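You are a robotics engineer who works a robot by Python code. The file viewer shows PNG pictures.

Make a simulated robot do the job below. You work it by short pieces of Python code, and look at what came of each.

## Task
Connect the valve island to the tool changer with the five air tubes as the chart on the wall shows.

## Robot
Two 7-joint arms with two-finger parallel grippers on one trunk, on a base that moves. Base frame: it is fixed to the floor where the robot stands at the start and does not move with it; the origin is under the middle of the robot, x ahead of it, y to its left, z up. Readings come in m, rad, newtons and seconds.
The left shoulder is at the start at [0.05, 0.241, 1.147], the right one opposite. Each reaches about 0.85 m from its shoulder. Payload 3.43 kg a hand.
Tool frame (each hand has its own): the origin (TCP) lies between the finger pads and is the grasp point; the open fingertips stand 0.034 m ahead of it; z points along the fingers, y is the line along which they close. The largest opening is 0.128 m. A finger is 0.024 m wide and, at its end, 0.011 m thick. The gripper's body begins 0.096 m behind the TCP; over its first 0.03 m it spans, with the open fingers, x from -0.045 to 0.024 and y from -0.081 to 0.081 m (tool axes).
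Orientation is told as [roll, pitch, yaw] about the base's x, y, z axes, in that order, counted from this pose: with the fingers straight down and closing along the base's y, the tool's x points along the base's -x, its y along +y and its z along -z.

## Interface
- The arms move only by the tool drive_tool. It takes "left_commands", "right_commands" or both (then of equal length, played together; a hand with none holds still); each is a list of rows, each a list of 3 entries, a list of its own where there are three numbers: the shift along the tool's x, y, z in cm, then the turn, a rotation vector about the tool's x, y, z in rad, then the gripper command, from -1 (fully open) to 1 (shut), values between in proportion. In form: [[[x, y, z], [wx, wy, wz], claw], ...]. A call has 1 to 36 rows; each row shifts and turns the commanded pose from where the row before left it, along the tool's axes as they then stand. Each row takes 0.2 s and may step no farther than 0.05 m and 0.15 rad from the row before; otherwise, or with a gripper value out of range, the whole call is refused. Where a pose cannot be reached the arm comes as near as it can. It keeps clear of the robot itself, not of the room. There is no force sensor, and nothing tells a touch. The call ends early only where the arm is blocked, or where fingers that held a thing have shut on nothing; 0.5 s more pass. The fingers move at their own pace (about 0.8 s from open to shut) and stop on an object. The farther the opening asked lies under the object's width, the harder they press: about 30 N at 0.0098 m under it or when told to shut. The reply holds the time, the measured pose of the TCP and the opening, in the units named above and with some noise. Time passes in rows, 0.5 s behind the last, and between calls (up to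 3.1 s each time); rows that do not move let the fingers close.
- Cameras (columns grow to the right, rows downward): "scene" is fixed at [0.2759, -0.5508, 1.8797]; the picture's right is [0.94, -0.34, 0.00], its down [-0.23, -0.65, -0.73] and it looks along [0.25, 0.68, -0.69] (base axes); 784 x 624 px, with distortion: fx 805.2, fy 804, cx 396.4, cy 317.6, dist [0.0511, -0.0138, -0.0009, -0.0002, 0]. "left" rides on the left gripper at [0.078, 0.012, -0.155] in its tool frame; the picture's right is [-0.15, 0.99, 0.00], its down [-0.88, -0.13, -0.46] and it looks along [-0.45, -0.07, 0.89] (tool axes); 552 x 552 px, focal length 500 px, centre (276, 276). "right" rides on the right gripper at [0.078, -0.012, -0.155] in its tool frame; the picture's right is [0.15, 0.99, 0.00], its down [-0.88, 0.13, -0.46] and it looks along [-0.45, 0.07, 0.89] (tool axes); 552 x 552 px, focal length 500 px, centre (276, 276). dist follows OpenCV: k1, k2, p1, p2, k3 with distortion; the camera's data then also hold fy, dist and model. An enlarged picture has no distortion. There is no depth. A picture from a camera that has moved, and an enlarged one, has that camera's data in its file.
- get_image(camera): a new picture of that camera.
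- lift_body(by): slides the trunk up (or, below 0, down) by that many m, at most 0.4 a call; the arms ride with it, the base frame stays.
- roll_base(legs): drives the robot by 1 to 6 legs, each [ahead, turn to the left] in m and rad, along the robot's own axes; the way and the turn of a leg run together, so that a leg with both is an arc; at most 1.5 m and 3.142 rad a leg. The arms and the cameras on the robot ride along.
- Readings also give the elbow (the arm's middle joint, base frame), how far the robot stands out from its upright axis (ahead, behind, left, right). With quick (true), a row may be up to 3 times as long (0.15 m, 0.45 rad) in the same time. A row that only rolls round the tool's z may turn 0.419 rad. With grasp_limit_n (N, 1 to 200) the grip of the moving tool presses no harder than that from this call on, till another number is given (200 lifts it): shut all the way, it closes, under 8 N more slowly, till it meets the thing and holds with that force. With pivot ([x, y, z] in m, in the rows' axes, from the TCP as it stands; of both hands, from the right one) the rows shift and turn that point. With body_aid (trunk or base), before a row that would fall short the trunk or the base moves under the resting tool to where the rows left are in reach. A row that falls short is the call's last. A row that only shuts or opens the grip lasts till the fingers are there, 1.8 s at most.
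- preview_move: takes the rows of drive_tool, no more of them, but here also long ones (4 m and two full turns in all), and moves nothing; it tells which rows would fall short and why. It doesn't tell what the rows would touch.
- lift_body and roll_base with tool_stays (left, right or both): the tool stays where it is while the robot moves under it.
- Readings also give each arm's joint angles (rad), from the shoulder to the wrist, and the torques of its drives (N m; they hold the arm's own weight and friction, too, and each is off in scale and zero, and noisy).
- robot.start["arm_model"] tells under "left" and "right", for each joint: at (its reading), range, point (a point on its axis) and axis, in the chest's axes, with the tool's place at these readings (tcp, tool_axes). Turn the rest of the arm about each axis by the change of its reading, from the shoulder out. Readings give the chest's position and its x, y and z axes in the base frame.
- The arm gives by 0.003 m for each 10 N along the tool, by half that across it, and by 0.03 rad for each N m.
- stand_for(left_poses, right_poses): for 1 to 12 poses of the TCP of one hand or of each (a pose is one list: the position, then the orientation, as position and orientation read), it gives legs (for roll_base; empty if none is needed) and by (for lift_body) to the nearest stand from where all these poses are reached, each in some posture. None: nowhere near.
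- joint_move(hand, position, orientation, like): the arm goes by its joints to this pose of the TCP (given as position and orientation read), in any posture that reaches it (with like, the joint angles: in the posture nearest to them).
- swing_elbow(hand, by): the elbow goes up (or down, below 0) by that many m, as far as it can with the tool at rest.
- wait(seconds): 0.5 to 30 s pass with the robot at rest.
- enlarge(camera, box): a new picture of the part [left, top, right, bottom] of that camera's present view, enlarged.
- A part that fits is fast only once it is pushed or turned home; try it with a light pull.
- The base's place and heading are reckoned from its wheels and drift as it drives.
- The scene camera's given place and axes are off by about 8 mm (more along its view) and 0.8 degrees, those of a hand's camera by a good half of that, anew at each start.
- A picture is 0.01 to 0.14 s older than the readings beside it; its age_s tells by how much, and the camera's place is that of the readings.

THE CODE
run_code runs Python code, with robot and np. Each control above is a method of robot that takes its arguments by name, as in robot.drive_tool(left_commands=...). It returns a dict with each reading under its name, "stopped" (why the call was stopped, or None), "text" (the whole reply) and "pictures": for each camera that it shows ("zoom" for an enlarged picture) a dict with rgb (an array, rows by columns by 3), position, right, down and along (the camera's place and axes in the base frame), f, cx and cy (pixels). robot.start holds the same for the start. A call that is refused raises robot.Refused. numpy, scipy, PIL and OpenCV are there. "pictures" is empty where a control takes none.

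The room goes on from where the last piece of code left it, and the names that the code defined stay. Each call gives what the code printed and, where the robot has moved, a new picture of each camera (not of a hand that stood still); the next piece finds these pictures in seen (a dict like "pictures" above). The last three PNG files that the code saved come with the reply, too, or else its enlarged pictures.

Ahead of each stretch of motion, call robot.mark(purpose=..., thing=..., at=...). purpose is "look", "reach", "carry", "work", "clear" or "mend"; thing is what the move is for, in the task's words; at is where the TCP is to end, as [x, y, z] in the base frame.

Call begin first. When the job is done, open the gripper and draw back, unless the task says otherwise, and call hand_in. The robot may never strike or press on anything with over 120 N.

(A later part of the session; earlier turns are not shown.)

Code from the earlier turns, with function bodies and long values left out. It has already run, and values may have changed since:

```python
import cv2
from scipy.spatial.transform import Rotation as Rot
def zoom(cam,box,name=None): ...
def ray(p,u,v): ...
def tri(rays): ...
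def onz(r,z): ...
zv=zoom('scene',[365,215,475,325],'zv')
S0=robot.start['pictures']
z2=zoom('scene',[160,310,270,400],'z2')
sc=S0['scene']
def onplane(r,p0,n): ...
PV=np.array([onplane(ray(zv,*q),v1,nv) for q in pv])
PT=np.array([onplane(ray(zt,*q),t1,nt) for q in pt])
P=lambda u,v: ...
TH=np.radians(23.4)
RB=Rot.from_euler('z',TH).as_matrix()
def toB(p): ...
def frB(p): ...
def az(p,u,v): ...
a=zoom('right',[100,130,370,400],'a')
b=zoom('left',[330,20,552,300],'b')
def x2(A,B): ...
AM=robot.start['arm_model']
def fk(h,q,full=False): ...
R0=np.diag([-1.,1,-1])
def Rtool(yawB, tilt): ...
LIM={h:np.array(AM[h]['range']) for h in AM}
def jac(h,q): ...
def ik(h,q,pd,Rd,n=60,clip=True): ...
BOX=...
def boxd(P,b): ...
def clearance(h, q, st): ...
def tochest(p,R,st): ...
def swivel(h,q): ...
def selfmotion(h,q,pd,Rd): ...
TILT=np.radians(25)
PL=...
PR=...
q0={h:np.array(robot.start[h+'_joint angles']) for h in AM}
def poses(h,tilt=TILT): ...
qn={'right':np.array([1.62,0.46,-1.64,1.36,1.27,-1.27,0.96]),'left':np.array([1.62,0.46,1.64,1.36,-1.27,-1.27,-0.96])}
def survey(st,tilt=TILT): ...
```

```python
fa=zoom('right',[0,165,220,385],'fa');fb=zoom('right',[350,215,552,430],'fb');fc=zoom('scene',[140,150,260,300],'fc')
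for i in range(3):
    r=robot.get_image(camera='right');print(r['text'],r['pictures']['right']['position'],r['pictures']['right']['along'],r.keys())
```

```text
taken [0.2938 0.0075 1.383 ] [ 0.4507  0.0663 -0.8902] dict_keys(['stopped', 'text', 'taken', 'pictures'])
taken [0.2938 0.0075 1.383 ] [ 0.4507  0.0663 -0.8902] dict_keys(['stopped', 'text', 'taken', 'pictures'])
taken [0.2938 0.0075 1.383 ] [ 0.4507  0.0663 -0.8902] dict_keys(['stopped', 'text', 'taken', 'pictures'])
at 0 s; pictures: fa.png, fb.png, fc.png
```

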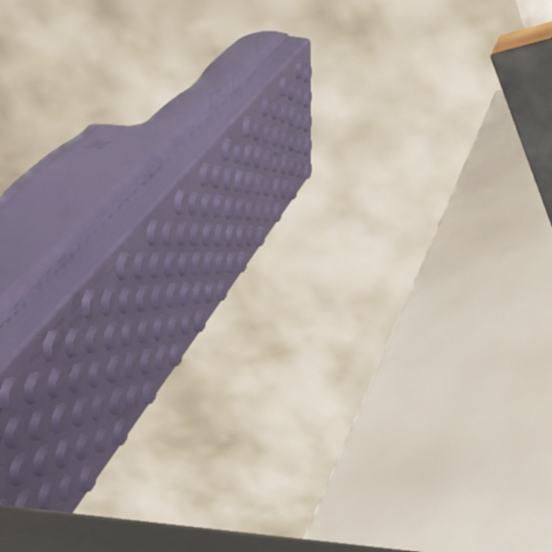

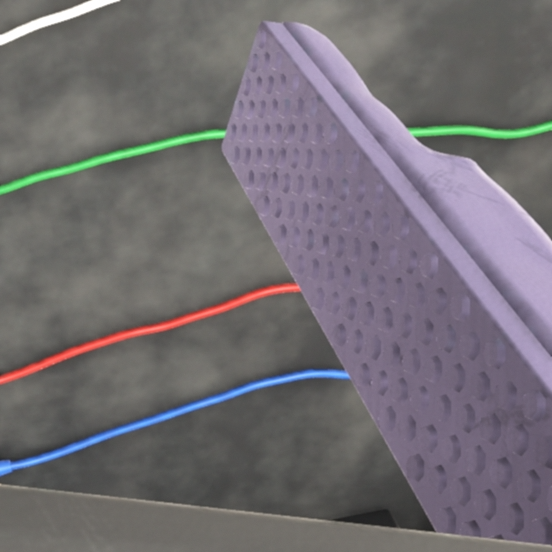

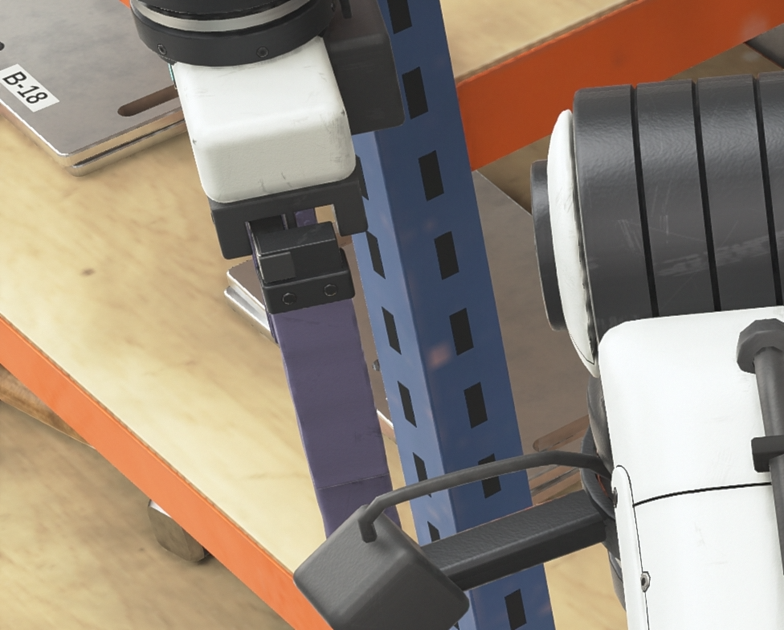

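```python
def Rof(o): return Rot.from_euler('xyz',o).as_matrix()@R0
def rpy(R): return Rot.from_matrix(R@R0).as_euler('xyz')
ST=dict(robot.start)
def pose(h,r=None):
    r=r or ST;return np.array(r[h+'_position']),Rof(r[h+'_orientation'])
for h in AM:
    p,R=pose(h);c=S0[h];print(h,R.T@(c['position']-p),R.T@c['right'],R.T@c['down'],R.T@c['along'])
def tool_ray(h,pic,u,v,r=None):
    p,R=pose(h,r);o,d=ray(pic,u,v);return R.T@(o-p),R.T@d
for pic,y,qs in [(fa,-.064,[(310,39),(311,172),(0,385),(72,513)]),(fb,.064,[(263,22),(222,147),(550,402),(436,530)])]:
    for q in qs: print(onplane(tool_ray('right',pic,*q),np.array([0,y,0]),np.array([0,1,0])))
fd=zoom('left',[0,220,230,450],'fd');fe=zoom('left',[380,180,552,400],'fe')
# base front
for q,z in [((140,624),0.1),((112,520),0.1),((120,607),.25)]:print(onz(ray(sc,*q),z))
print('bin',toB(onz(ray(sc,375,595),0)),toB(onz(ray(sc,405,606),0)))
```

```text
left [ 0.0767  0.0114 -0.1555] [-0.1467  0.9893 -0.0008] [-0.8811 -0.131  -0.4544] [-0.4496 -0.066   0.8908]
right [ 0.0789 -0.0083 -0.1557] [0.1455 0.9894 0.0006] [-0.8803  0.1297 -0.4564] [-0.4517  0.0658  0.8897]
[ 0.0088 -0.064   0.053 ]
[-0.0165 -0.064   0.0544]
[ 0.0069 -0.064  -0.0548]
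[-0.0171 -0.064  -0.0436]
[0.0188 0.064  0.0248]
[-0.0027  0.064   0.0254]
[ 0.0174  0.064  -0.0643]
[-0.0038  0.064  -0.058 ]
[0.0211 0.4581 0.1   ]
[-0.0127  0.7587  0.1   ]
[0.0075 0.4256 0.25  ]
bin [0.2539 0.0755 0.    ] [0.2883 0.0039 0.    ]
at 0 s; pictures: fd.png, fe.png
```

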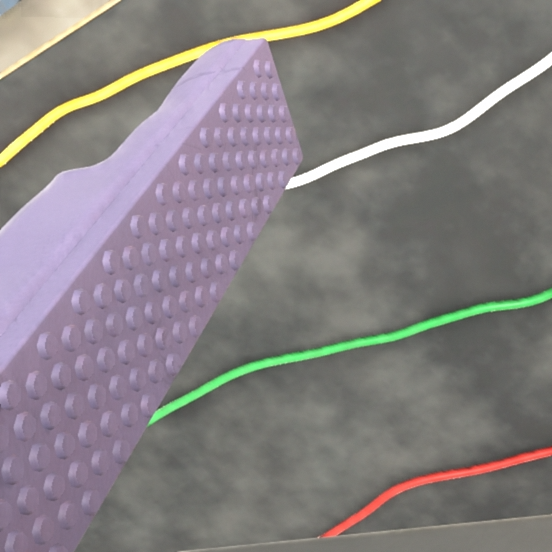

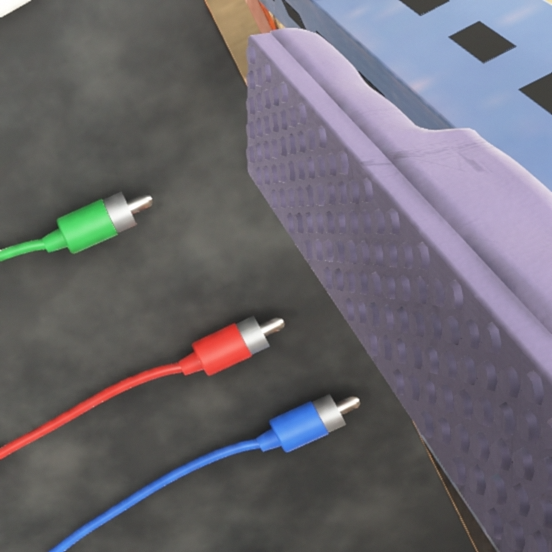

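```python
JOB={'B':(0,2),'R':(1,0),'G':(3,1),'W':(4,3),'Y':(2,4)}
def poses2(h,c,tilt):
    sg=1 if h=='left' else -1;R=Rtool(sg*np.pi/2,tilt);g=(PL if sg>0 else PR)[c]-[0,sg*.027,0]
    a=(g-R[:,2]*.026,R)
    R=Rtool(0,tilt);g=toB((PV if sg>0 else PT)[JOB[c][sg<0]])-[.018,0,0]
    return a,(g-R[:,2]*.026,R)
qup=np.array([2.3,0.1,-2.3,1.8,2.1,-1.1,2.5])
def survey2(st,cs,tilt):
  print(st,np.degrees(tilt).round())
  for c in cs:
   for h in AM:
    s=''
    for k,(p,R) in zip(('pick','ins'),poses2(h,c,tilt)):
        pd,Rd=tochest(p,R,st)
        for seed in (qn[h],qup,(qn[h]+qup)/2):
            q,e=ik(h,seed,pd,Rd,100)
            if e<1e-3:break
        if e>1e-3: s+=' | %s NONE'%k;continue
        sm=selfmotion(h,q,pd,Rd);sw=np.array([swivel(h,x) for x in sm]);cl=np.array([clearance(h,x,st)[0]*100+1.5 for x in sm])
        s+=' | %s q4 %.2f sw[%d,%d] clr min %.1f top %.1f'%(k,q[3],sw.min(),sw.max(),cl.min(),cl[sw.argmax()])
    print(' ',c,h[0],s)
survey2((-.28,-.08,np.radians(6),1.146),'BRGW',np.radians(27))
survey2((-.29,-.084,np.radians(2),1.146),'BRGW',np.radians(27))
survey2((-.34,-.084,np.radians(-3),1.146),'WY',np.radians(27))
survey2((-.34,-.084,np.radians(-3),1.22),'WY',np.radians(27))
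survey2((-.33,-.084,np.radians(-6),1.146),'WY',np.radians(22))
```

```text
(-0.28, -0.08, np.float64(0.10471975511965978), 1.146) 27.0
  B l  | pick q4 0.82 sw[-124,52] clr min 4.6 top 7.3 | ins q4 1.12 sw[-130,49] clr min 0.2 top 3.1
  B r  | pick q4 0.83 sw[-25,57] clr min 6.7 top 7.4 | ins q4 1.21 sw[-105,55] clr min 5.5 top 9.3
  R l  | pick q4 1.20 sw[-21,55] clr min 3.5 top 7.0 | ins q4 1.13 sw[-125,50] clr min 1.9 top 5.2
  R r  | pick q4 1.25 sw[-8,59] clr min 5.9 top 10.1 | ins q4 0.97 sw[-92,63] clr min 8.6 top 11.1
  G l  | pick q4 1.60 sw[-6,51] clr min 4.5 top 7.4 | ins q4 1.09 sw[-109,58] clr min 4.2 top 9.3
  G r  | pick q4 1.79 sw[0,58] clr min 9.1 top 13.0 | ins q4 1.11 sw[-96,62] clr min 7.1 top 11.1
  W l  | pick q4 2.03 sw[-1,51] clr min 8.1 top 9.9 | ins q4 1.04 sw[-99,60] clr min 5.3 top 11.0
  W r  | pick q4 2.02 sw[62,62] clr min 15.4 top 15.4 | ins q4 1.30 sw[-108,54] clr min 3.6 top 6.6
(-0.29, -0.084, np.float64(0.03490658503988659), 1.146) 27.0
  B l  | pick q4 0.89 sw[-139,51] clr min 3.9 top 6.8 | ins q4 1.16 sw[-139,47] clr min 0.0 top 2.9
  B r  | pick q4 0.48 sw[-108,53] clr min 7.4 top 7.4 | ins q4 1.02 sw[-98,62] clr min 7.4 top 10.9
  R l  | pick q4 1.25 sw[-20,54] clr min 3.2 top 6.6 | ins q4 1.18 sw[-128,49] clr min 1.6 top 4.9
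  R r  | pick q4 1.07 sw[-8,55] clr min 7.8 top 10.8 | ins q4 0.71 sw[-78,58] clr min 11.1 top 11.1
  G l  | pick q4 1.64 sw[-5,49] clr min 4.3 top 6.9 | ins q4 1.14 sw[-113,52] clr min 3.7 top 8.0
  G r  | pick q4 1.67 sw[0,61] clr min 10.3 top 14.1 | ins q4 0.89 sw[-94,63] clr min 9.7 top 11.1
  W l  | pick q4 2.06 sw[0,43] clr min 8.1 top 9.3 | ins q4 1.10 sw[-108,59] clr min 4.7 top 10.9
  W r  | pick q4 1.91 sw[51,68] clr min 15.3 top 15.7 | ins q4 1.12 sw[-108,55] clr min 5.0 top 7.7
(-0.34, -0.084, np.float64(-0.05235987755982989), 1.146) 27.0
  W l  | pick q4 1.95 sw[-3,42] clr min 9.3 top 11.0 | ins q4 0.88 sw[-129,53] clr min 8.5 top 11.0
  W r  | pick q4 1.62 sw[0,68] clr min 15.7 top 15.7 | ins q4 0.35 sw[-112,55] clr min 10.1 top 10.5
  Y l  | pick q4 2.19 sw[-2,33] clr min 12.6 top 13.0 | ins q4 0.96 sw[-150,50] clr min 5.9 top 9.0
  Y r  | pick q4 1.84 sw[44,73] clr min 15.7 top 15.7 | ins q4 0.55 sw[-117,54] clr min 6.0 top 6.6
(-0.34, -0.084, np.float64(-0.05235987755982989), 1.22) 27.0
  W l  | pick q4 1.89 sw[-13,41] clr min 8.9 top 8.9 | ins q4 0.83 sw[-131,54] clr min 9.1 top 11.0
  W r  | pick q4 1.56 sw[-13,61] clr min 15.7 top 15.7 | ins NONE
  Y l  | pick q4 2.13 sw[-10,37] clr min 11.1 top 11.1 | ins q4 0.92 sw[-152,52] clr min 6.3 top 8.8
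  Y r  | pick q4 1.78 sw[63,63] clr min 15.7 top 15.7 | ins q4 0.47 sw[-125,54] clr min 6.3 top 6.8
(-0.33, -0.084, np.float64(-0.10471975511965978), 1.146) 22.0
  W l  | pick q4 2.05 sw[-9,31] clr min 8.5 top 9.1 | ins q4 0.90 sw[-138,52] clr min 7.1 top 10.4
  W r  | pick q4 1.65 sw[-6,67] clr min 16.5 top 16.5 | ins NONE
  Y l  | pick q4 2.28 sw[-6,25] clr min 12.1 top 12.2 | ins q4 0.97 sw[-164,49] clr min 4.6 top 7.6
  Y r  | pick q4 1.88 sw[37,76] clr min 16.5 top 16.5 | ins NONE
at 0 s; pictures: none, as the robot has not moved
```

```python
from scipy.ndimage import map_coordinates,gaussian_filter,gaussian_filter1d
from scipy.optimize import least_squares
def edgepts(pic,a,b,w=5,n=30):
    im=gaussian_filter(pic['rgb'].astype(float),(0.8,0.8,0));a=np.array(a,float);b=np.array(b,float);t=(b-a)/np.linalg.norm(b-a);nn=np.array([-t[1],t[0]]);s=np.arange(-w,w+.01,.1);out=[]
    for f in np.linspace(.08,.92,n):
        c=a+f*(b-a);g=0
        for o in (-1.5,0,1.5):
            P=c+o*t+s[:,None]*nn;g=g+np.gradient(np.stack([map_coordinates(im[...,k],[P[:,1],P[:,0]],order=3,prefilter=False,mode='nearest') for k in range(3)],1),axis=0)
        out.append(c+s[np.argmax((g**2).sum(1))]*nn)
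    out=np.array(out);x=(out-a)@t;y=(out-a)@nn
    r=least_squares(lambda k:k[0]+k[1]*x-y,[np.median(y),0],loss='cauchy',f_scale=.4);k=r.x
    L=np.linalg.norm(b-a)
    return a+k[0]*nn,b+(k[0]+k[1]*L)*nn,np.median(np.abs(r.fun))
def nrm(pic,q): 
    q=np.array(q,float);return np.stack([(q[...,0]-pic['cx'])/pic['f'],(q[...,1]-pic['cy'])/pic['f']],-1)
FL={'right':[(fa,-1,(310,39),(311,172),(0,385),(72,513)),(fb,1,(263,22),(222,147),(550,402),(436,530))],
    'left':[(fd,-1,(266,40),(301,160),(0,371),(78,550)),(fe,1,(249,37),(247,170),(550,358),(502,550))]}
NOM={}
for h,sg in (('left',1),('right',-1)):
    M=np.array([[-.146*sg,.9893,0],[-.8807,-.130*sg,-.4555],[-.4506,-.066*sg,.890]]).T
    NOM[h]=(np.array([.078,.012*sg,-.155]),Rot.from_matrix(M).as_matrix())
FOBS={h:[] for h in AM}
for h in AM:
    for pic,sg,A,B,C,D in FL[h]:
        for kind,(a,b) in (('tip',(A,B)),('xp',(A,C)),('xm',(B,D))):
            a,b,e=edgepts(pic,a,b);print(h,sg,kind,a.round(1),b.round(1),round(e,2));FOBS[h].append((kind,sg,0.128,nrm(pic,a),nrm(pic,b)))
for h,a,b in (('right',(0,368),(550,424)),('left',(0,457),(550,403))):
    a,b,e=edgepts(S0[h],a,b);print(h,'rail',a,b,e);FOBS[h].append(('rail',0,0,nrm(S0[h],a),nrm(S0[h],b)))
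def he(h,x): return NOM[h][0]+x[:3],NOM[h][1]@cv2.Rodrigues(np.array(x[3:6],float))[0]
def fres(h,x,g):
    c,Rc=he(h,x);out=[]
    for kind,sg,w,a,b in FOBS[h]:
        y=sg*(w/2+g[1])
        if kind=='tip':P,d=np.array([0,y,.034]),np.array([1.,0,0])
        elif kind=='xp':P,d=np.array([g[0],y,.034]),np.array([-g[2],0,1.])
        elif kind=='xm':P,d=np.array([-g[0],y,.034]),np.array([g[2],0,1.])
        else:P,d=np.array([.024+g[3],0,-.096]),np.array([0,1.,0])
        n=Rc.T@np.cross(P-c,d);n/=np.linalg.norm(n[:2])
        out+=[(n@np.r_[a,1])/.0008,(n@np.r_[b,1])/.0008]
    return np.array(out)
def f(x):
    g=x[12:];return np.r_[fres('left',x[:6],g),fres('right',x[6:12],g),x[:3]/.003,x[6:9]/.003,x[3:6]/.006,x[9:12]/.006,(g[0]-.012)/.001,g[1]/.001,g[2]/.02,g[3]/.001]
r=least_squares(f,np.r_[np.zeros(12),.012,0,0,0]);print(r.x,r.fun.round(1));print(np.sqrt(np.diag(np.linalg.inv(r.jac.T@r.jac))))
HEX={'left':r.x[:6],'right':r.x[6:12]};FG=r.x[12:]
TILT=np.radians(27)
st1=(-.29,-.095,np.radians(5),1.146);st0=(-.4147,-.060,-TH,1.146)
pd,Rd=tochest([.19,.15,1.06],Rtool(np.radians(20),TILT),st1)
q,e=ik('left',qn['left'],pd,Rd);sm=selfmotion('left',q,pd,Rd);print(pd,rpy(Rd))
qL=min(sm,key=lambda x:abs(swivel('left',x)-30));print(qL,[round(swivel('left',x)) for x in sm])
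for s in np.linspace(0,1,9):
    qq=q0['left']*(1-s)+qL*s;p,R=fk('left',qq);print(p+[0,0,1.146],toB(p),rpy(R).round(2),clearance('left',qq,st0))
```

```text
left -1 tip [266.8  39.8] [303.8 159.2] 0.05
left -1 xp [264.5  38.8] [  1.1 371.9] 0.09
left -1 xm [301.2 160.1] [ 75.4 548.5] 0.18
left 1 tip [246.3  37. ] [246.6 170. ] 0.5
left 1 xp [249.5  36.5] [543.7 363.9] 0.76
left 1 xm [246.7 170.2] [497.4 553.1] 0.33
right -1 tip [310.  39.] [311. 172.] 0.3
right -1 xp [309.6  38.6] [ -5.  380.5] 0.36
right -1 xm [311. 172.] [ 71.8 512.9] 0.12
right 1 tip [259.7  20.9] [220.4 146.5] 0.08
right 1 xp [264.   21.2] [555.  398.3] 0.19
right 1 xm [219.8 148.2] [434.8 530.7] 0.05
right rail [  0. 368.] [550. 424.] 0.7500000000029422
left rail [ -0.0943 456.0397] [549.8592 401.5661] 0.07243297155615802
[ 0.0002  0.0016  0.0022  0.0029 -0.0001 -0.0114 -0.0006  0.0008 -0.0025 -0.01   -0.0089  0.0112  0.0116 -0.0003  0.0008  0.0001] [-0.2 -0.   1.1  1.5 -0.1 -1.4 -1.  -0.4  0.3  3.3  0.8 -3.5 -0.4  0.5  1.4  1.2 -0.2  1.7 -1.3 -3.1  1.9  0.7  0.8  0.1 -1.6 -1.3  2.1 -2.4  0.1
  0.5  0.7 -0.2  0.3 -0.8  0.5 -0.  -1.9 -1.7 -1.5  1.9 -0.4 -0.3  0.   0.1]
[0.0006 0.0003 0.0012 0.0014 0.0016 0.0011 0.0005 0.0003 0.0013 0.0014 0.0016 0.0011 0.0001 0.0004 0.0011 0.0006]
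[ 0.4995  0.2022 -0.086 ] [-0.     -0.4712  0.2618]
[ 2.3723  0.6774 -2.1302  1.9574  1.6574 -1.273   1.4276] [54, 49, 43, 38, 33, 29, 24, 19, 15, 11, 6, 2, -2, -6, -10, -15, -19]
[0.3    0.4367 1.1372] [ 0.0341  0.2216 -0.0088] [-0. -0.  0.] (np.float64(0.07312295481768363), 'post', array([-0.185 ,  0.4066,  1.2818]))
[0.3156 0.4416 1.0957] [ 0.0504  0.2199 -0.0503] [-0.17 -0.05  0.17] (np.float64(0.03611231684741553), 'post', array([-0.1808,  0.4271,  1.2261]))
[0.3461 0.4176 1.0587] [ 0.0688  0.1858 -0.0873] [-0.31 -0.05  0.27] (np.float64(0.022320988101823286), 'post', array([-0.1572,  0.428 ,  1.1771]))
[0.3835 0.3704 1.0351] [ 0.0844  0.1276 -0.1109] [-0.41 -0.03  0.3 ] (np.float64(0.04484964386150392), 'post', array([-0.1195,  0.4115,  1.1454]))
[0.4177 0.3105 1.0262] [ 0.092   0.059  -0.1198] [-0.43 -0.04  0.28] (np.float64(0.07079670204355108), 'post', array([-0.0763,  0.3817,  1.1376]))
[0.443  0.2514 1.0268] [ 0.0917 -0.0053 -0.1192] [-0.39 -0.07  0.25] (np.float64(0.0816630051495312), 'post', array([-0.0378,  0.3441,  1.156 ]))
[0.4609 0.207  1.0314] [ 0.0905 -0.0531 -0.1146] [-0.29 -0.15  0.23] (np.float64(0.06430192047939652), 'post', array([-0.0135,  0.3041,  1.1976]))
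[0.478  0.1885 1.0397] [ 0.0989 -0.0769 -0.1063] [-0.16 -0.29  0.24] (np.float64(0.0704008695153316), 'post', array([-0.0107,  0.2667,  1.2554]))
[0.4995 0.2022 1.06  ] [ 0.1241 -0.0728 -0.086 ] [-0.   -0.47  0.26] (np.float64(0.10403568653401611), 'post', array([-0.0331,  0.235 ,  1.3197]))
at 0 s; pictures: none, as the robot has not moved
```

```python
from scipy.interpolate import PchipInterpolator
def rv(R): return Rot.from_matrix(R).as_rotvec()
def ex(w): return cv2.Rodrigues(np.array(w,float))[0]
GP=np.array([[x,y,z,.004] for x in(-.024,.024) for y in(-.081,-.04,0,.04,.081) for z in(-.096,-.126)]+[[-.06,y,z,.004] for y in(-.03,.03) for z in(-.12,-.18)]+[[.092,0,-.172,.04],[.05,0,-.17,.02],[0,0,-.17,.045],[0,0,-.236,.05],[0,.04,-.14,.03],[0,-.04,-.14,.03]])
def gpts(p,R): return GP[:,:3]@R.T+p
def armpts(h,q,st):
    Rs=Rot.from_euler('z',st[2]).as_matrix();o=np.array([st[0],st[1],st[3]])
    p,R,pts,axs=fk(h,q,True);pts=pts@Rs.T+o;p=Rs@p+o;R=Rs@R
    s=np.linspace(0,1,9)[:,None]
    P=np.vstack([pts[1]+s*(pts[3]-pts[1]),pts[3]+s*(pts[5]-pts[3]),gpts(p,R)])
    return P,np.r_[[.055]*8,.06,.06,.05,.045,[.04]*5,.05,GP[:,3]]
def clr(h,q,st):
    P,rad=armpts(h,q,st);d={k:(boxd(P,b)-rad) for k,b in BOX.items()};k=min(d,key=lambda k:d[k].min())
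    return round(d[k].min(),3),k,int(d[k].argmin())
CMD={h:(np.array(ST[h+'_position']),R0.copy()) for h in AM}
GRIP={h:-1. for h in AM}
def gw(w): return 1-2*w/.128
def plan(way,vmax=.04,wmax=.13,nmin=1,ease=True):
    # way: hand -> list of (p,R,grip) base frame ; both lists are timed together
    hs=list(way);m=len(way[hs[0]]);K={}
    for h in hs:
        p0,Rr=CMD[h];K[h]=np.array([np.r_[p0,0,0,0,GRIP[h]]]+[np.r_[p,rv(R@Rr.T),g] for p,R,g in way[h]])
    seg=np.max([np.maximum(np.linalg.norm(np.diff(K[h][:,:3],axis=0),axis=1)/vmax,np.linalg.norm(np.diff(K[h][:,3:6],axis=0),axis=1)/wmax) for h in hs],axis=0)+1e-3
    T=np.r_[0,np.cumsum(seg)];F={h:PchipInterpolator(T,K[h]) for h in hs}
    n=max(nmin,int(np.ceil(T[-1])))
    while True:
        w=np.ones(n)
        if ease and n>=3:
            i=np.arange(n);w=np.minimum(1,np.minimum((i+1)/2.5,(n-i)/3.))
        ts=np.r_[0,np.cumsum(w)]/w.sum()*T[-1];rows={};ps={};ok=True
        for h in hs:
            X=F[h](ts);Rs=[ex(x[3:6])@CMD[h][1] for x in X];rows[h]=[];ps[h]=[(x[:3],R) for x,R in zip(X[1:],Rs[1:])]
            for i in range(n):
                d=Rs[i].T@(X[i+1,:3]-X[i,:3]);a=rv(Rs[i].T@Rs[i+1])
                if np.linalg.norm(d)>min(.049,vmax*1.15) or np.linalg.norm(a)>min(.148,wmax*1.13):ok=False
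                rows[h].append([[float(v) for v in d*100],[float(v) for v in a],float(np.clip(X[i+1,6],-1,1))])
        if ok:return rows,ps
        n+=1
def stand():
    c=toB(ST['chest position']);return (c[0],c[1],ST['robot x, y, heading'][2]-TH,c[2])
def predict(ps,verbose=False):
    st=stand();Q={}
    for h in ps:
        q=np.array(ST[h+'_joint angles']);worst=(9,);Q[h]=[]
        for p,R in ps[h]:
            q,e=ik(h,q,*tochest(toB(p),RB.T@R,st));c=clr(h,q,st);worst=min(worst,c);Q[h].append(q)
            if verbose:print(h,toB(p),q.round(2),round(e,3),round(swivel(h,q)),c)
        print('pred',h,'rows',len(ps[h]),'q',q.round(2),'err',round(e,4),'sw',round(swivel(h,q)),'clr',worst)
    n=len(Q[h]);d=9
    for i in range(n):
        A,ra=armpts('left',Q['left'][i] if 'left' in Q else ST['left_joint angles'],st);B,rb=armpts('right',Q['right'][i] if 'right' in Q else ST['right_joint angles'],st)
        d=min(d,(np.linalg.norm(A[:,None]-B[None],axis=2)-ra[:,None]-rb[None]).min())
    print('arm-arm',round(d,3));return Q
LOG=[]
def upd(r,quiet=False):
    global ST
    ST={**ST,**{k:v for k,v in r.items() if k!='pictures'}};LOG.append((dict(ST),dict(CMD)))
    if r['stopped']:print('STOPPED',r['stopped'],r['text'])
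    if quiet:return
    print('t',ST['t'],'stand',np.array(stand()))
    for h in AM:
        p,R=pose(h);q=np.array(ST[h+'_joint angles']);print(h,'B',toB(p),'dev mm',(RB.T@(p-CMD[h][0])*1000).round(1),(RB.T@rv(R@CMD[h][1].T)).round(3),'w',ST[h+'_width'],'q',q.round(2),'sw',round(swivel(h,q)),clr(h,q,stand()))
def run(rows,ps,quiet=False,**kw):
    r=robot.drive_tool(**{h+'_commands':rows[h] for h in rows},**kw)
    for h in rows: CMD[h]=ps[h][-1];GRIP[h]=rows[h][-1][2]
    upd(r,quiet);return r
def prev(rows): print('preview:',robot.preview_move(**{h+'_commands':rows[h] for h in rows})['text'])
pR,RR=tochest([.19,-.13,1.08],Rtool(np.radians(-10),TILT),st1);pR=pR+[0,0,1.146]
way={'right':[(pR,RR,-1)],'left':[(np.array([.35,.33,1.13]),Rtool(0.05,0.15),-1)]}
rows,ps=plan(way);Q=predict(ps);prev(rows)
pLd,RLd=tochest([.19,.13,1.08],Rtool(np.radians(15),TILT),st1)
q,e=ik('left',qn['left'],pLd,RLd);qL=min(selfmotion('left',q,pLd,RLd),key=lambda x:abs(swivel('left',x)-30))
for s in np.linspace(0,1,9):
    qq=Q['left'][-1]*(1-s)+qL*s;p,R=fk('left',qq);print(p+[0,0,1.146],clr('left',qq,st0))
```

```text
pred right rows 7 q [ 2.01  0.4  -1.59  1.84  1.53 -1.66  1.67] err 0.0 sw 13 clr (np.float64(0.231), 'pillar', 26)
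pred left rows 7 q [ 0.06  2.22  0.37  2.04  2.25 -1.48  0.64] err 0.0 sw 24 clr (np.float64(0.052), 'post', 26)
arm-arm 0.231
preview: every row is in reach
[0.3496 0.3313 1.1298] (np.float64(0.146), 'post', 26)
[0.3527 0.3751 1.118 ] (np.float64(0.084), 'post', 27)
[0.3669 0.3814 1.0911] (np.float64(0.064), 'post', 27)
[0.3935 0.3507 1.0662] (np.float64(0.061), 'post', 45)
[0.4225 0.2941 1.0535] (np.float64(0.085), 'post', 15)
[0.4439 0.2299 1.0511] (np.float64(0.098), 'post', 12)
[0.4576 0.1793 1.0523] (np.float64(0.082), 'post', 8)
[0.4731 0.1602 1.0572] (np.float64(0.085), 'post', 8)
[0.4978 0.1823 1.08  ] (np.float64(0.126), 'post', 8)
at 0 s; pictures: scene
```

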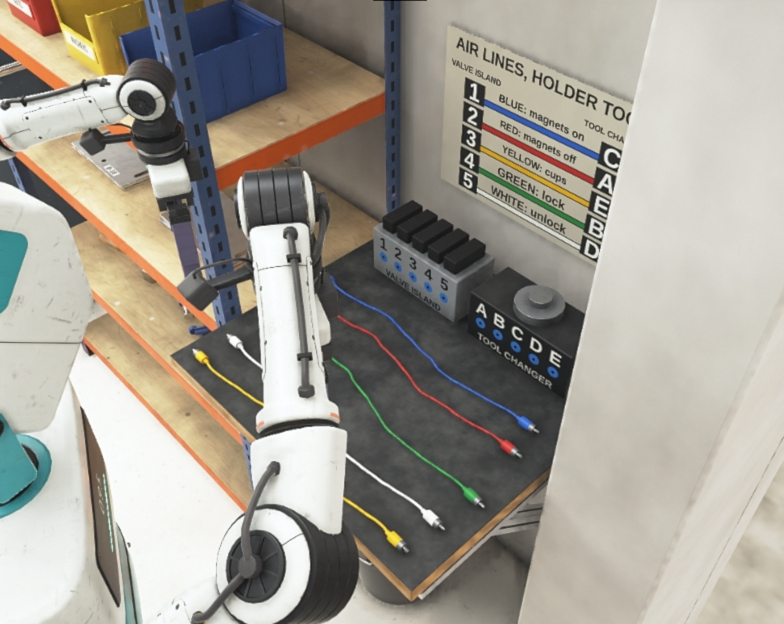

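```python
def cam(h,r=None):
    p,R=pose(h,r);c,Rc=he(h,HEX[h]);return p+R@c,R@Rc
def projh(h,X,r=None):
    c,Rc=cam(h,r);x=(np.array(X)-c)@Rc;return x[...,:2]/x[...,2:]*500+276
def projs(pic,X):
    x=(np.array(X)-pic['position'])@np.c_[pic['right'],pic['down'],pic['along']];return x[...,:2]/x[...,2:]*pic['f']+[pic['cx'],pic['cy']]
def zat(h,uv,size=92,name=None):
    W,H=(784,624) if h=='scene' else (552,552)
    l=int(np.clip(uv[0]-size/2,0,W-size));t=int(np.clip(uv[1]-size/2,0,H-size));return zoom(h,[l,t,l+size,t+size],name)
SN=[]
def snap_plugs(h,tag,cols='BRGWY'):
    for side,PP,sg in (('L',PL,1),('R',PR,-1)):
        for c in cols:
            X=frB(PP[c]-[0,sg*.02,0]);uv=projs(sc,X) if h=='scene' else projh(h,X)
            if h=='scene' or (10<uv[0]<542 and 10<uv[1]<440):
                size=104 if h=='scene' else max(92,int(.07*500/np.linalg.norm(X-cam(h)[0])))
                SN.append(dict(h=h,tag=tag,what=c+side,pic=zat(h,uv,size),st=dict(ST)))
for h in ('left','right','scene'):snap_plugs(h,'start')
robot.mark(purpose='reach',thing='blue air tube',at=[float(v) for v in pR])
r=run(rows,ps)
```

```text
t 1.9 stand [-0.4148 -0.0588 -0.4104  1.1478]
left B [0.0387 0.1045 1.1298] dev mm [ 1.1  0.7 -0.2] [0.002 0.002 0.   ] w 0.1279 q [ 0.06  2.24  0.35  2.04  2.26 -1.46  0.63] sw 26 (np.float64(0.147), 'post', 26)
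right B [-0.0067 -0.3167  1.0809] dev mm [2.4 2.5 0.9] [-0.001  0.003  0.001] w 0.1281 q [ 2.16  0.38 -1.76  1.84  1.64 -1.52  1.67] sw 24 (np.float64(0.231), 'pillar', 26)
at 2 s; pictures: scene, right, left, 044_zoom.png, 045_zoom.png, 046_zoom.png
```

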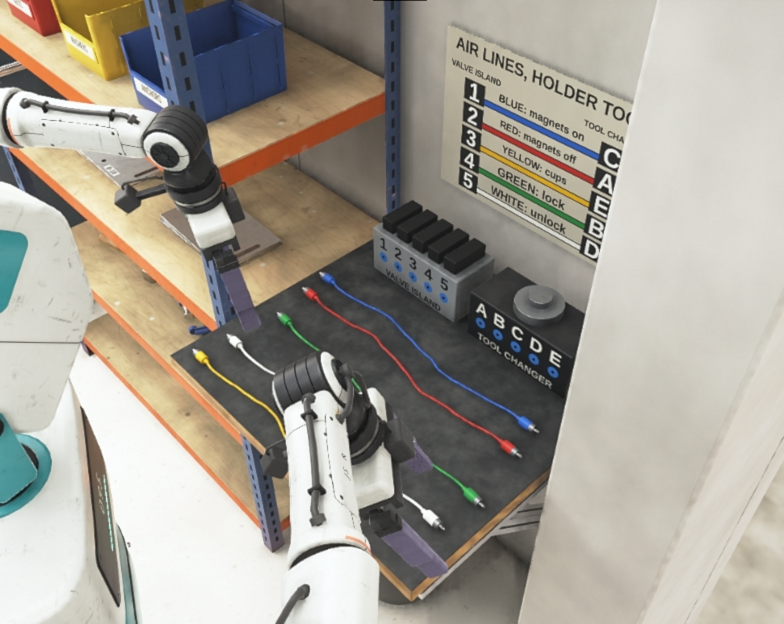

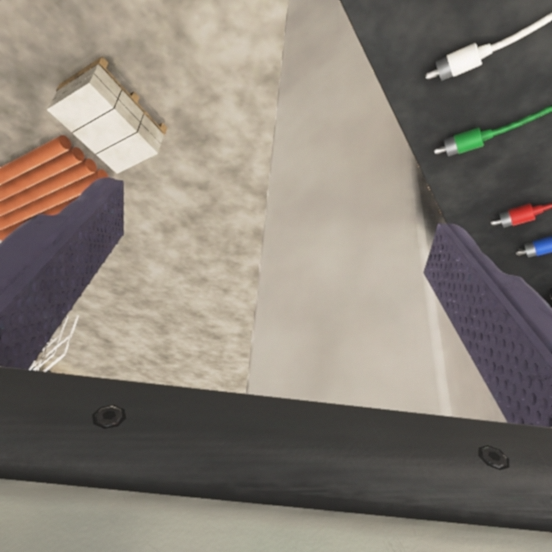

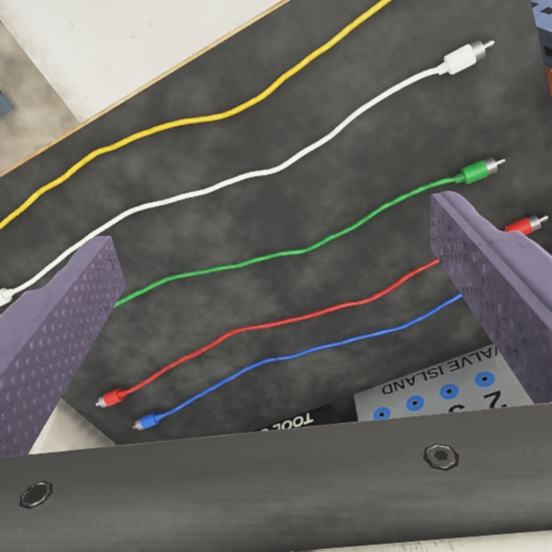

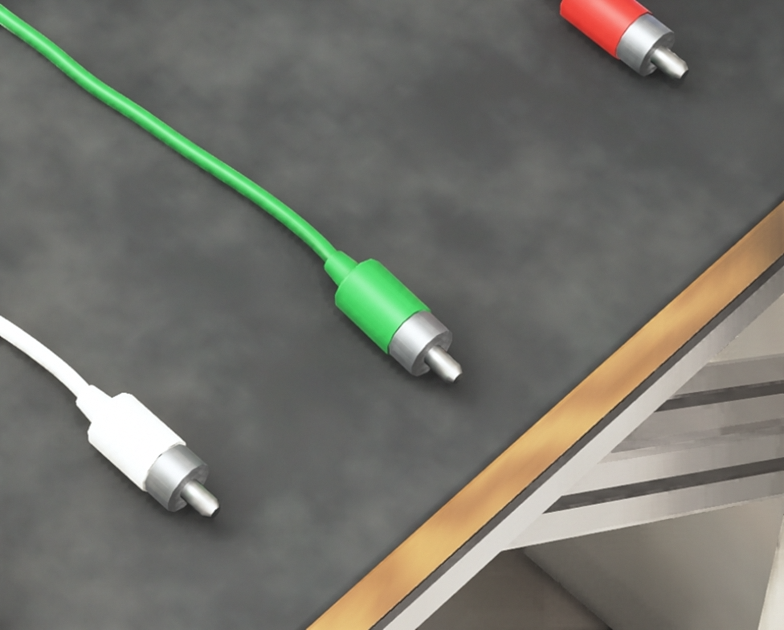

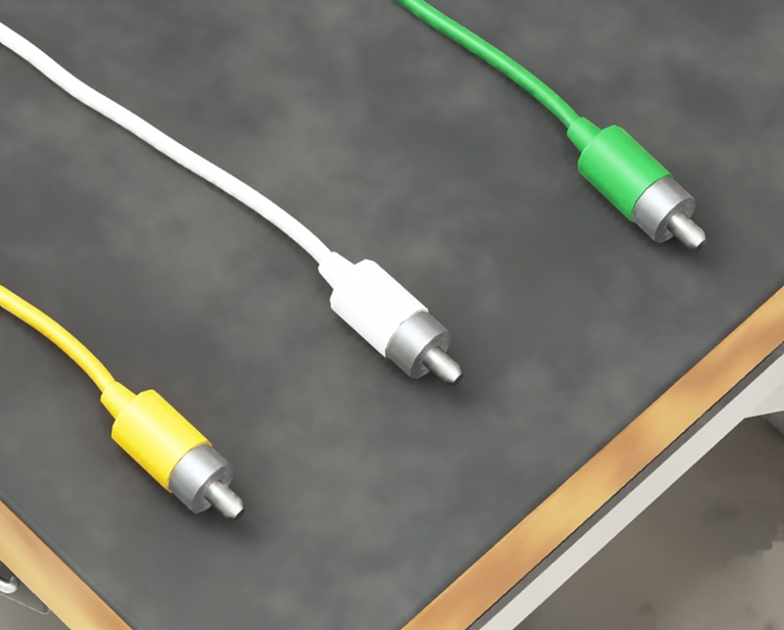

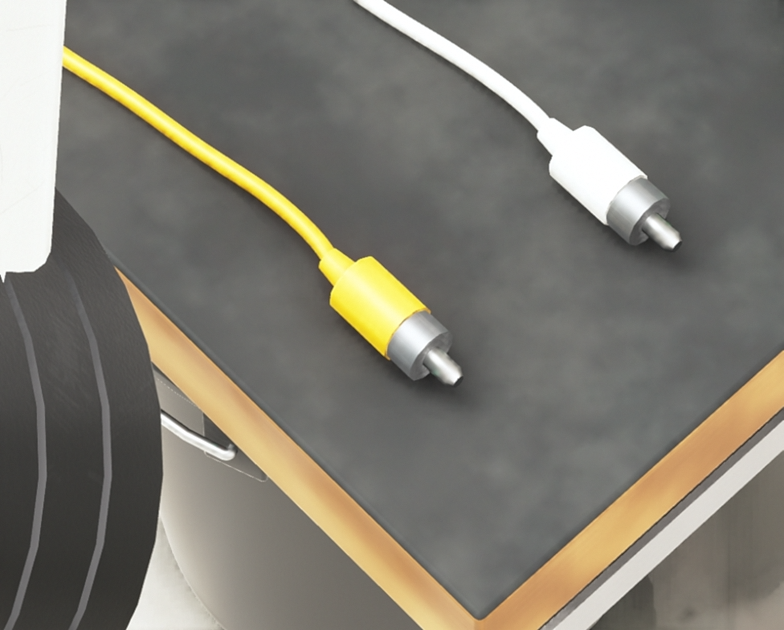

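```python
def hray(h,pic,u,v,r=None):
    c,Rc=cam(h,r);d=Rc@np.r_[nrm(pic,(u,v)),1];return c,d/np.linalg.norm(d)
S1=dict(seen);ST1=dict(ST)
for q in [(0,25),(78,122)]:print(toB(onz(hray('left',seen['left'],*q),0)))
print(ST['stands out'])
def haz(h,pic,u,v,r=None):
    o,d=hray(h,pic,u,v,r);o=toB(o);d=d@RB;return o[:2],d[:2]/np.linalg.norm(d[:2])
print('pillar',x2(haz('right',seen['right'],440,360),az(sc,590,305)),x2(haz('right',seen['right'],268,200),haz('right',a,125,330,robot.start)))
for h in ('left','right','scene'):snap_plugs(h,'p1')
zz=zoom('left',[350,330,510,450],'a');SN.append(dict(h='left',tag='p1',what='V',pic=zz,st=dict(ST)))
for h in AM:
    p,R=pose(h);c=seen[h];print(h,R.T@(c['position']-p),R.T@c['right'],R.T@c['down'],R.T@c['along'])
    pf,Rf=fk(h,ST[h+'_joint angles']);print(pf+ST['chest position'],p,rv(Rf@R.T))
```

```text
[-0.1704 -0.474   0.    ]
[ 0.0855 -0.4686  0.    ]
[0.519, 0.28, 0.554, 0.397]
Traceback (most recent call last):
  File "code17", line 9, in <module>
    print('pillar',x2(haz('right',seen['right'],440,360),az(sc,590,305)),x2(haz('right',seen['right'],268,200),haz('right',a,125,330,robot.start)))
                                                                                                               ~~~^^^^^^^^^^^^^^^^^^^^^^^^^^^^^^^
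  File "code17", line 8, in haz
    o,d=hray(h,pic,u,v,r);o=toB(o);d=d@RB;return o[:2],d[:2]/np.linalg.norm(d[:2])
        ~~~~^^^^^^^^^^^^^
  File "code17", line 3, in hray
    c,Rc=cam(h,r);d=Rc@np.r_[nrm(pic,(u,v)),1];return c,d/np.linalg.norm(d)
                             ~~~^^^^^^^^^^^
  File "code14", line 16, in nrm
    q=np.array(q,float);return np.stack([(q[...,0]-pic['cx'])/pic['f'],(q[...,1]-pic['cy'])/pic['f']],-1)
                                                   ~~~^^^^^^
IndexError: only integers, slices (`:`), ellipsis (`...`), numpy.newaxis (`None`) and integer or boolean arrays are valid indices
at 2 s; pictures: none, as the robot has not moved
```

```python
print('pillar',x2(haz('right',S1['right'],440,360),az(sc,590,305)),x2(haz('right',S1['right'],268,200),haz('right',S0['right'],160,291,robot.start)))
for h in ('left','right','scene'):snap_plugs(h,'p1')
zz=zoom('left',[350,330,510,450],'a');SN.append(dict(h='left',tag='p1',what='V',pic=zz,st=dict(ST)))
for h in AM:
    p,R=pose(h);c=S1[h];print(h,R.T@(c['position']-p),R.T@c['right'],R.T@c['down'],R.T@c['along'])
    pf,Rf=fk(h,ST[h+'_joint angles']);print(pf+ST['chest position'],p,rv(Rf@R.T))
```

```text
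pillar [ 0.2533 -0.3286] [ 0.2292 -0.4993]
left [ 0.0783  0.0112 -0.1562] [-0.1486  0.9889 -0.0008] [-0.8804 -0.1327 -0.4554] [-0.4503 -0.067   0.8904]
[0.3499 0.3311 1.1309] [0.3507 0.3311 1.1298] [ 0.0018 -0.0013 -0.0017]
right [ 0.0791 -0.0117 -0.1547] [ 0.1473  0.9891 -0.0009] [-0.8797  0.1306 -0.4572] [-0.452   0.0682  0.8894]
[ 0.4743 -0.0734  1.0805] [ 0.4763 -0.0735  1.0809] [ 0.0011 -0.0014  0.0036]
at 2 s; pictures: a.png
```

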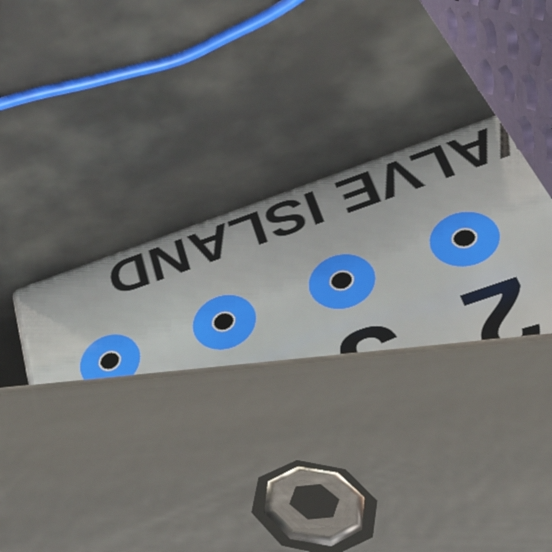

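```python
pL=pLd+[0,0,1.146]
robot.mark(purpose='reach',thing='blue air tube',at=[float(v) for v in pL])
r=robot.joint_move(hand='left',position=[float(v) for v in pL],orientation=[float(v) for v in rpy(RLd)],like=[float(v) for v in qL])
CMD['left']=(pL,RLd);upd(r);print(r['text'])
def rollsim(st,legs):
    u,v,th,z=st;out=[]
    for L,A in legs:
        for i in range(10):
            th+=A/20;u+=L/10*np.cos(th);v+=L/10*np.sin(th);th+=A/20;out.append((u,v,th,z))
    return out
legs=[[.05,0],[.082,.497]]
for s in rollsim(stand(),legs)[3::4]:print(np.array(s),[clr(h,ST[h+'_joint angles'],s) for h in AM])
```

```text
t 6.8 stand [-0.4155 -0.0594 -0.4104  1.1464]
left B [ 0.1144 -0.0902  1.0798] dev mm [-0.2  0.3 -0.2] [-0.001 -0.001  0.003] w 0.1279 q [ 2.35  0.67 -2.03  1.93  1.68 -1.32  1.35] sw 26 (np.float64(0.119), 'post', 8)
right B [-0.0067 -0.3165  1.0811] dev mm [2.3 2.7 1.1] [0.    0.002 0.006] w 0.1281 q [ 2.17  0.38 -1.77  1.83  1.65 -1.51  1.67] sw 24 (np.float64(0.231), 'pillar', 26)
t: 6.8
left_position: [0.4975, 0.1825, 1.0798]
left_orientation: [-0.001, -0.472, 0.178]
left_width: 0.1279
left_joint angles: [2.347, 0.67, -2.033, 1.934, 1.679, -1.316, 1.353]
left_joint torques: [11.25, -1.38, 5.99, -3.01, -0.5, 0.07, -0.01]
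left_elbow: [0.2386, 0.4191, 1.3173]
right_position: [0.4762, -0.0733, 1.0811]
right_orientation: [-0.001, -0.47, -0.255]
right_width: 0.1281
right_joint angles: [2.169, 0.379, -1.77, 1.834, 1.648, -1.513, 1.667]
right_joint torques: [12.37, 1.07, 5.8, -4.06, -0.61, 0.1, 0.0]
right_elbow: [0.2944, -0.3381, 1.3064]
trunk travel left (down, up): [-0.318, 0.083]
robot x, y, heading: [-0.0002, -0.0011, -0.002]
stands out: [0.536, 0.28, 0.488, 0.396]
chest position: [-0.001, 0.0003, 1.1464]
chest axes: [[1.0, 0.0, 0.0], [0.0, 1.0, -0.0001], [0.0, 0.0001, 1.0]]
[-0.3971 -0.0674 -0.4104  1.1464] [(np.float64(0.107), 'post', 8), (np.float64(0.211), 'pillar', 26)]
[-0.3788 -0.0753 -0.4104  1.1464] [(np.float64(0.098), 'post', 8), (np.float64(0.191), 'pillar', 26)]
[-0.3543 -0.0851 -0.311   1.1464] [(np.float64(0.087), 'post', 8), (np.float64(0.156), 'pillar', 40)]
[-0.3222 -0.092  -0.1122  1.1464] [(np.float64(0.105), 'post', 8), (np.float64(0.132), 'pillar', 38)]
[-0.2895 -0.0924  0.0866  1.1464] [(np.float64(0.11), 'post', 26), (np.float64(0.145), 'pillar', 18)]
at 7 s; pictures: scene, left
```

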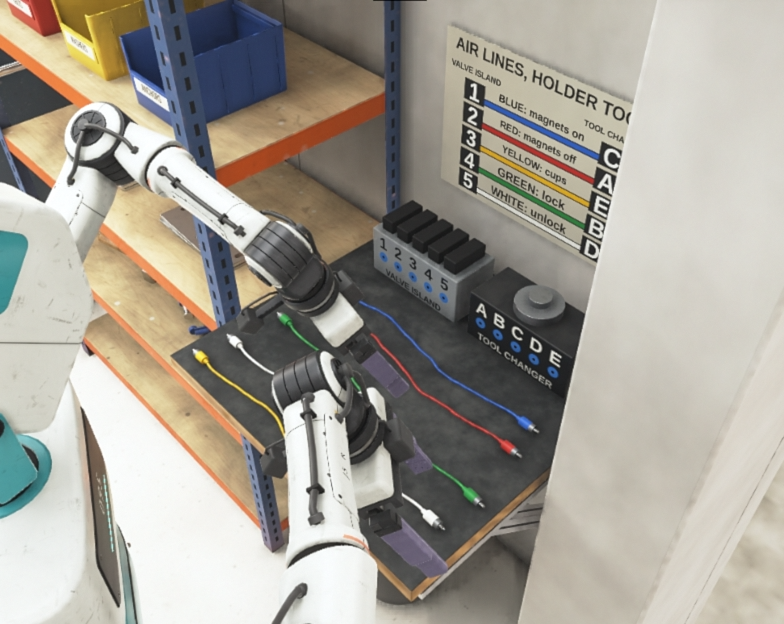

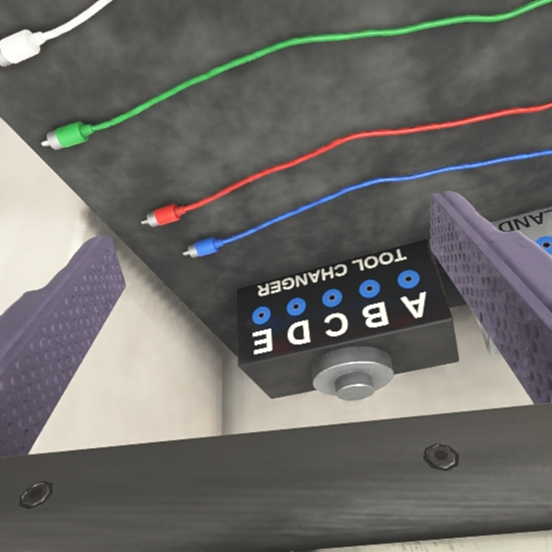

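```python
PORT=np.vstack([PV,PT])
def snap_ports(h,tag,idx=range(10),size=92):
    for i in idx:
        uv=projh(h,PORT[i])
        if 15<uv[0]<537 and 15<uv[1]<430:SN.append(dict(h=h,tag=tag,what=i,pic=zat(h,uv,size),st=dict(ST)))
snap_plugs('left','p2');snap_ports('left','p2')
robot.mark(purpose='reach',thing='blue air tube',at=[float(v) for v in frB([.19,.13,1.08])])
old=np.array(ST['robot x, y, heading'])
r=robot.roll_base(legs=legs)
def rebase(old,new):
    Rd=Rot.from_euler('z',new[2]-old[2]).as_matrix()
    for h in AM:CMD[h]=(Rd@(CMD[h][0]-[old[0],old[1],0])+[new[0],new[1],0],Rd@CMD[h][1])
rebase(old,r['robot x, y, heading']);upd(r);print(r['text'])
```

```text
t 9.4 stand [-0.2897 -0.0908  0.0936  1.1459]
left B [0.1878 0.1373 1.0792] dev mm [-0.9 -0.9 -0.8] [ 0.    -0.002  0.005] w 0.1279 q [ 2.35  0.67 -2.03  1.94  1.68 -1.32  1.35] sw 26 (np.float64(0.106), 'post', 26)
right B [ 0.1907 -0.1214  1.0796] dev mm [-0.2  0.4 -0.4] [-0.001  0.003  0.003] w 0.1281 q [ 2.17  0.38 -1.77  1.84  1.65 -1.51  1.67] sw 24 (np.float64(0.148), 'pillar', 18)
t: 9.4
left_position: [0.4745, 0.4204, 1.0792]
left_orientation: [0.0, -0.473, 0.684]
left_width: 0.1279
left_joint angles: [2.347, 0.67, -2.032, 1.936, 1.679, -1.316, 1.354]
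left_joint torques: [10.63, -1.75, 5.87, -3.45, -0.51, 0.15, -0.02]
left_elbow: [0.1309, 0.503, 1.317]
right_position: [0.5799, 0.1841, 1.0796]
right_orientation: [-0.002, -0.469, 0.246]
right_width: 0.1281
right_joint angles: [2.169, 0.379, -1.77, 1.836, 1.646, -1.513, 1.667]
right_joint torques: [12.07, 0.94, 5.91, -4.03, -0.57, 0.09, -0.04]
right_elbow: [0.5453, -0.1329, 1.3086]
trunk travel left (down, up): [-0.317, 0.084]
robot x, y, heading: [0.1275, 0.0205, 0.502]
stands out: [0.536, 0.28, 0.489, 0.396]
chest position: [0.1269, 0.0214, 1.1459]
chest axes: [[0.8753, 0.4836, -0.0001], [-0.4836, 0.8753, -0.0001], [0.0001, 0.0002, 1.0]]
at 9 s; pictures: scene, right, left, 078_zoom.png, 079_zoom.png, 080_zoom.png
```

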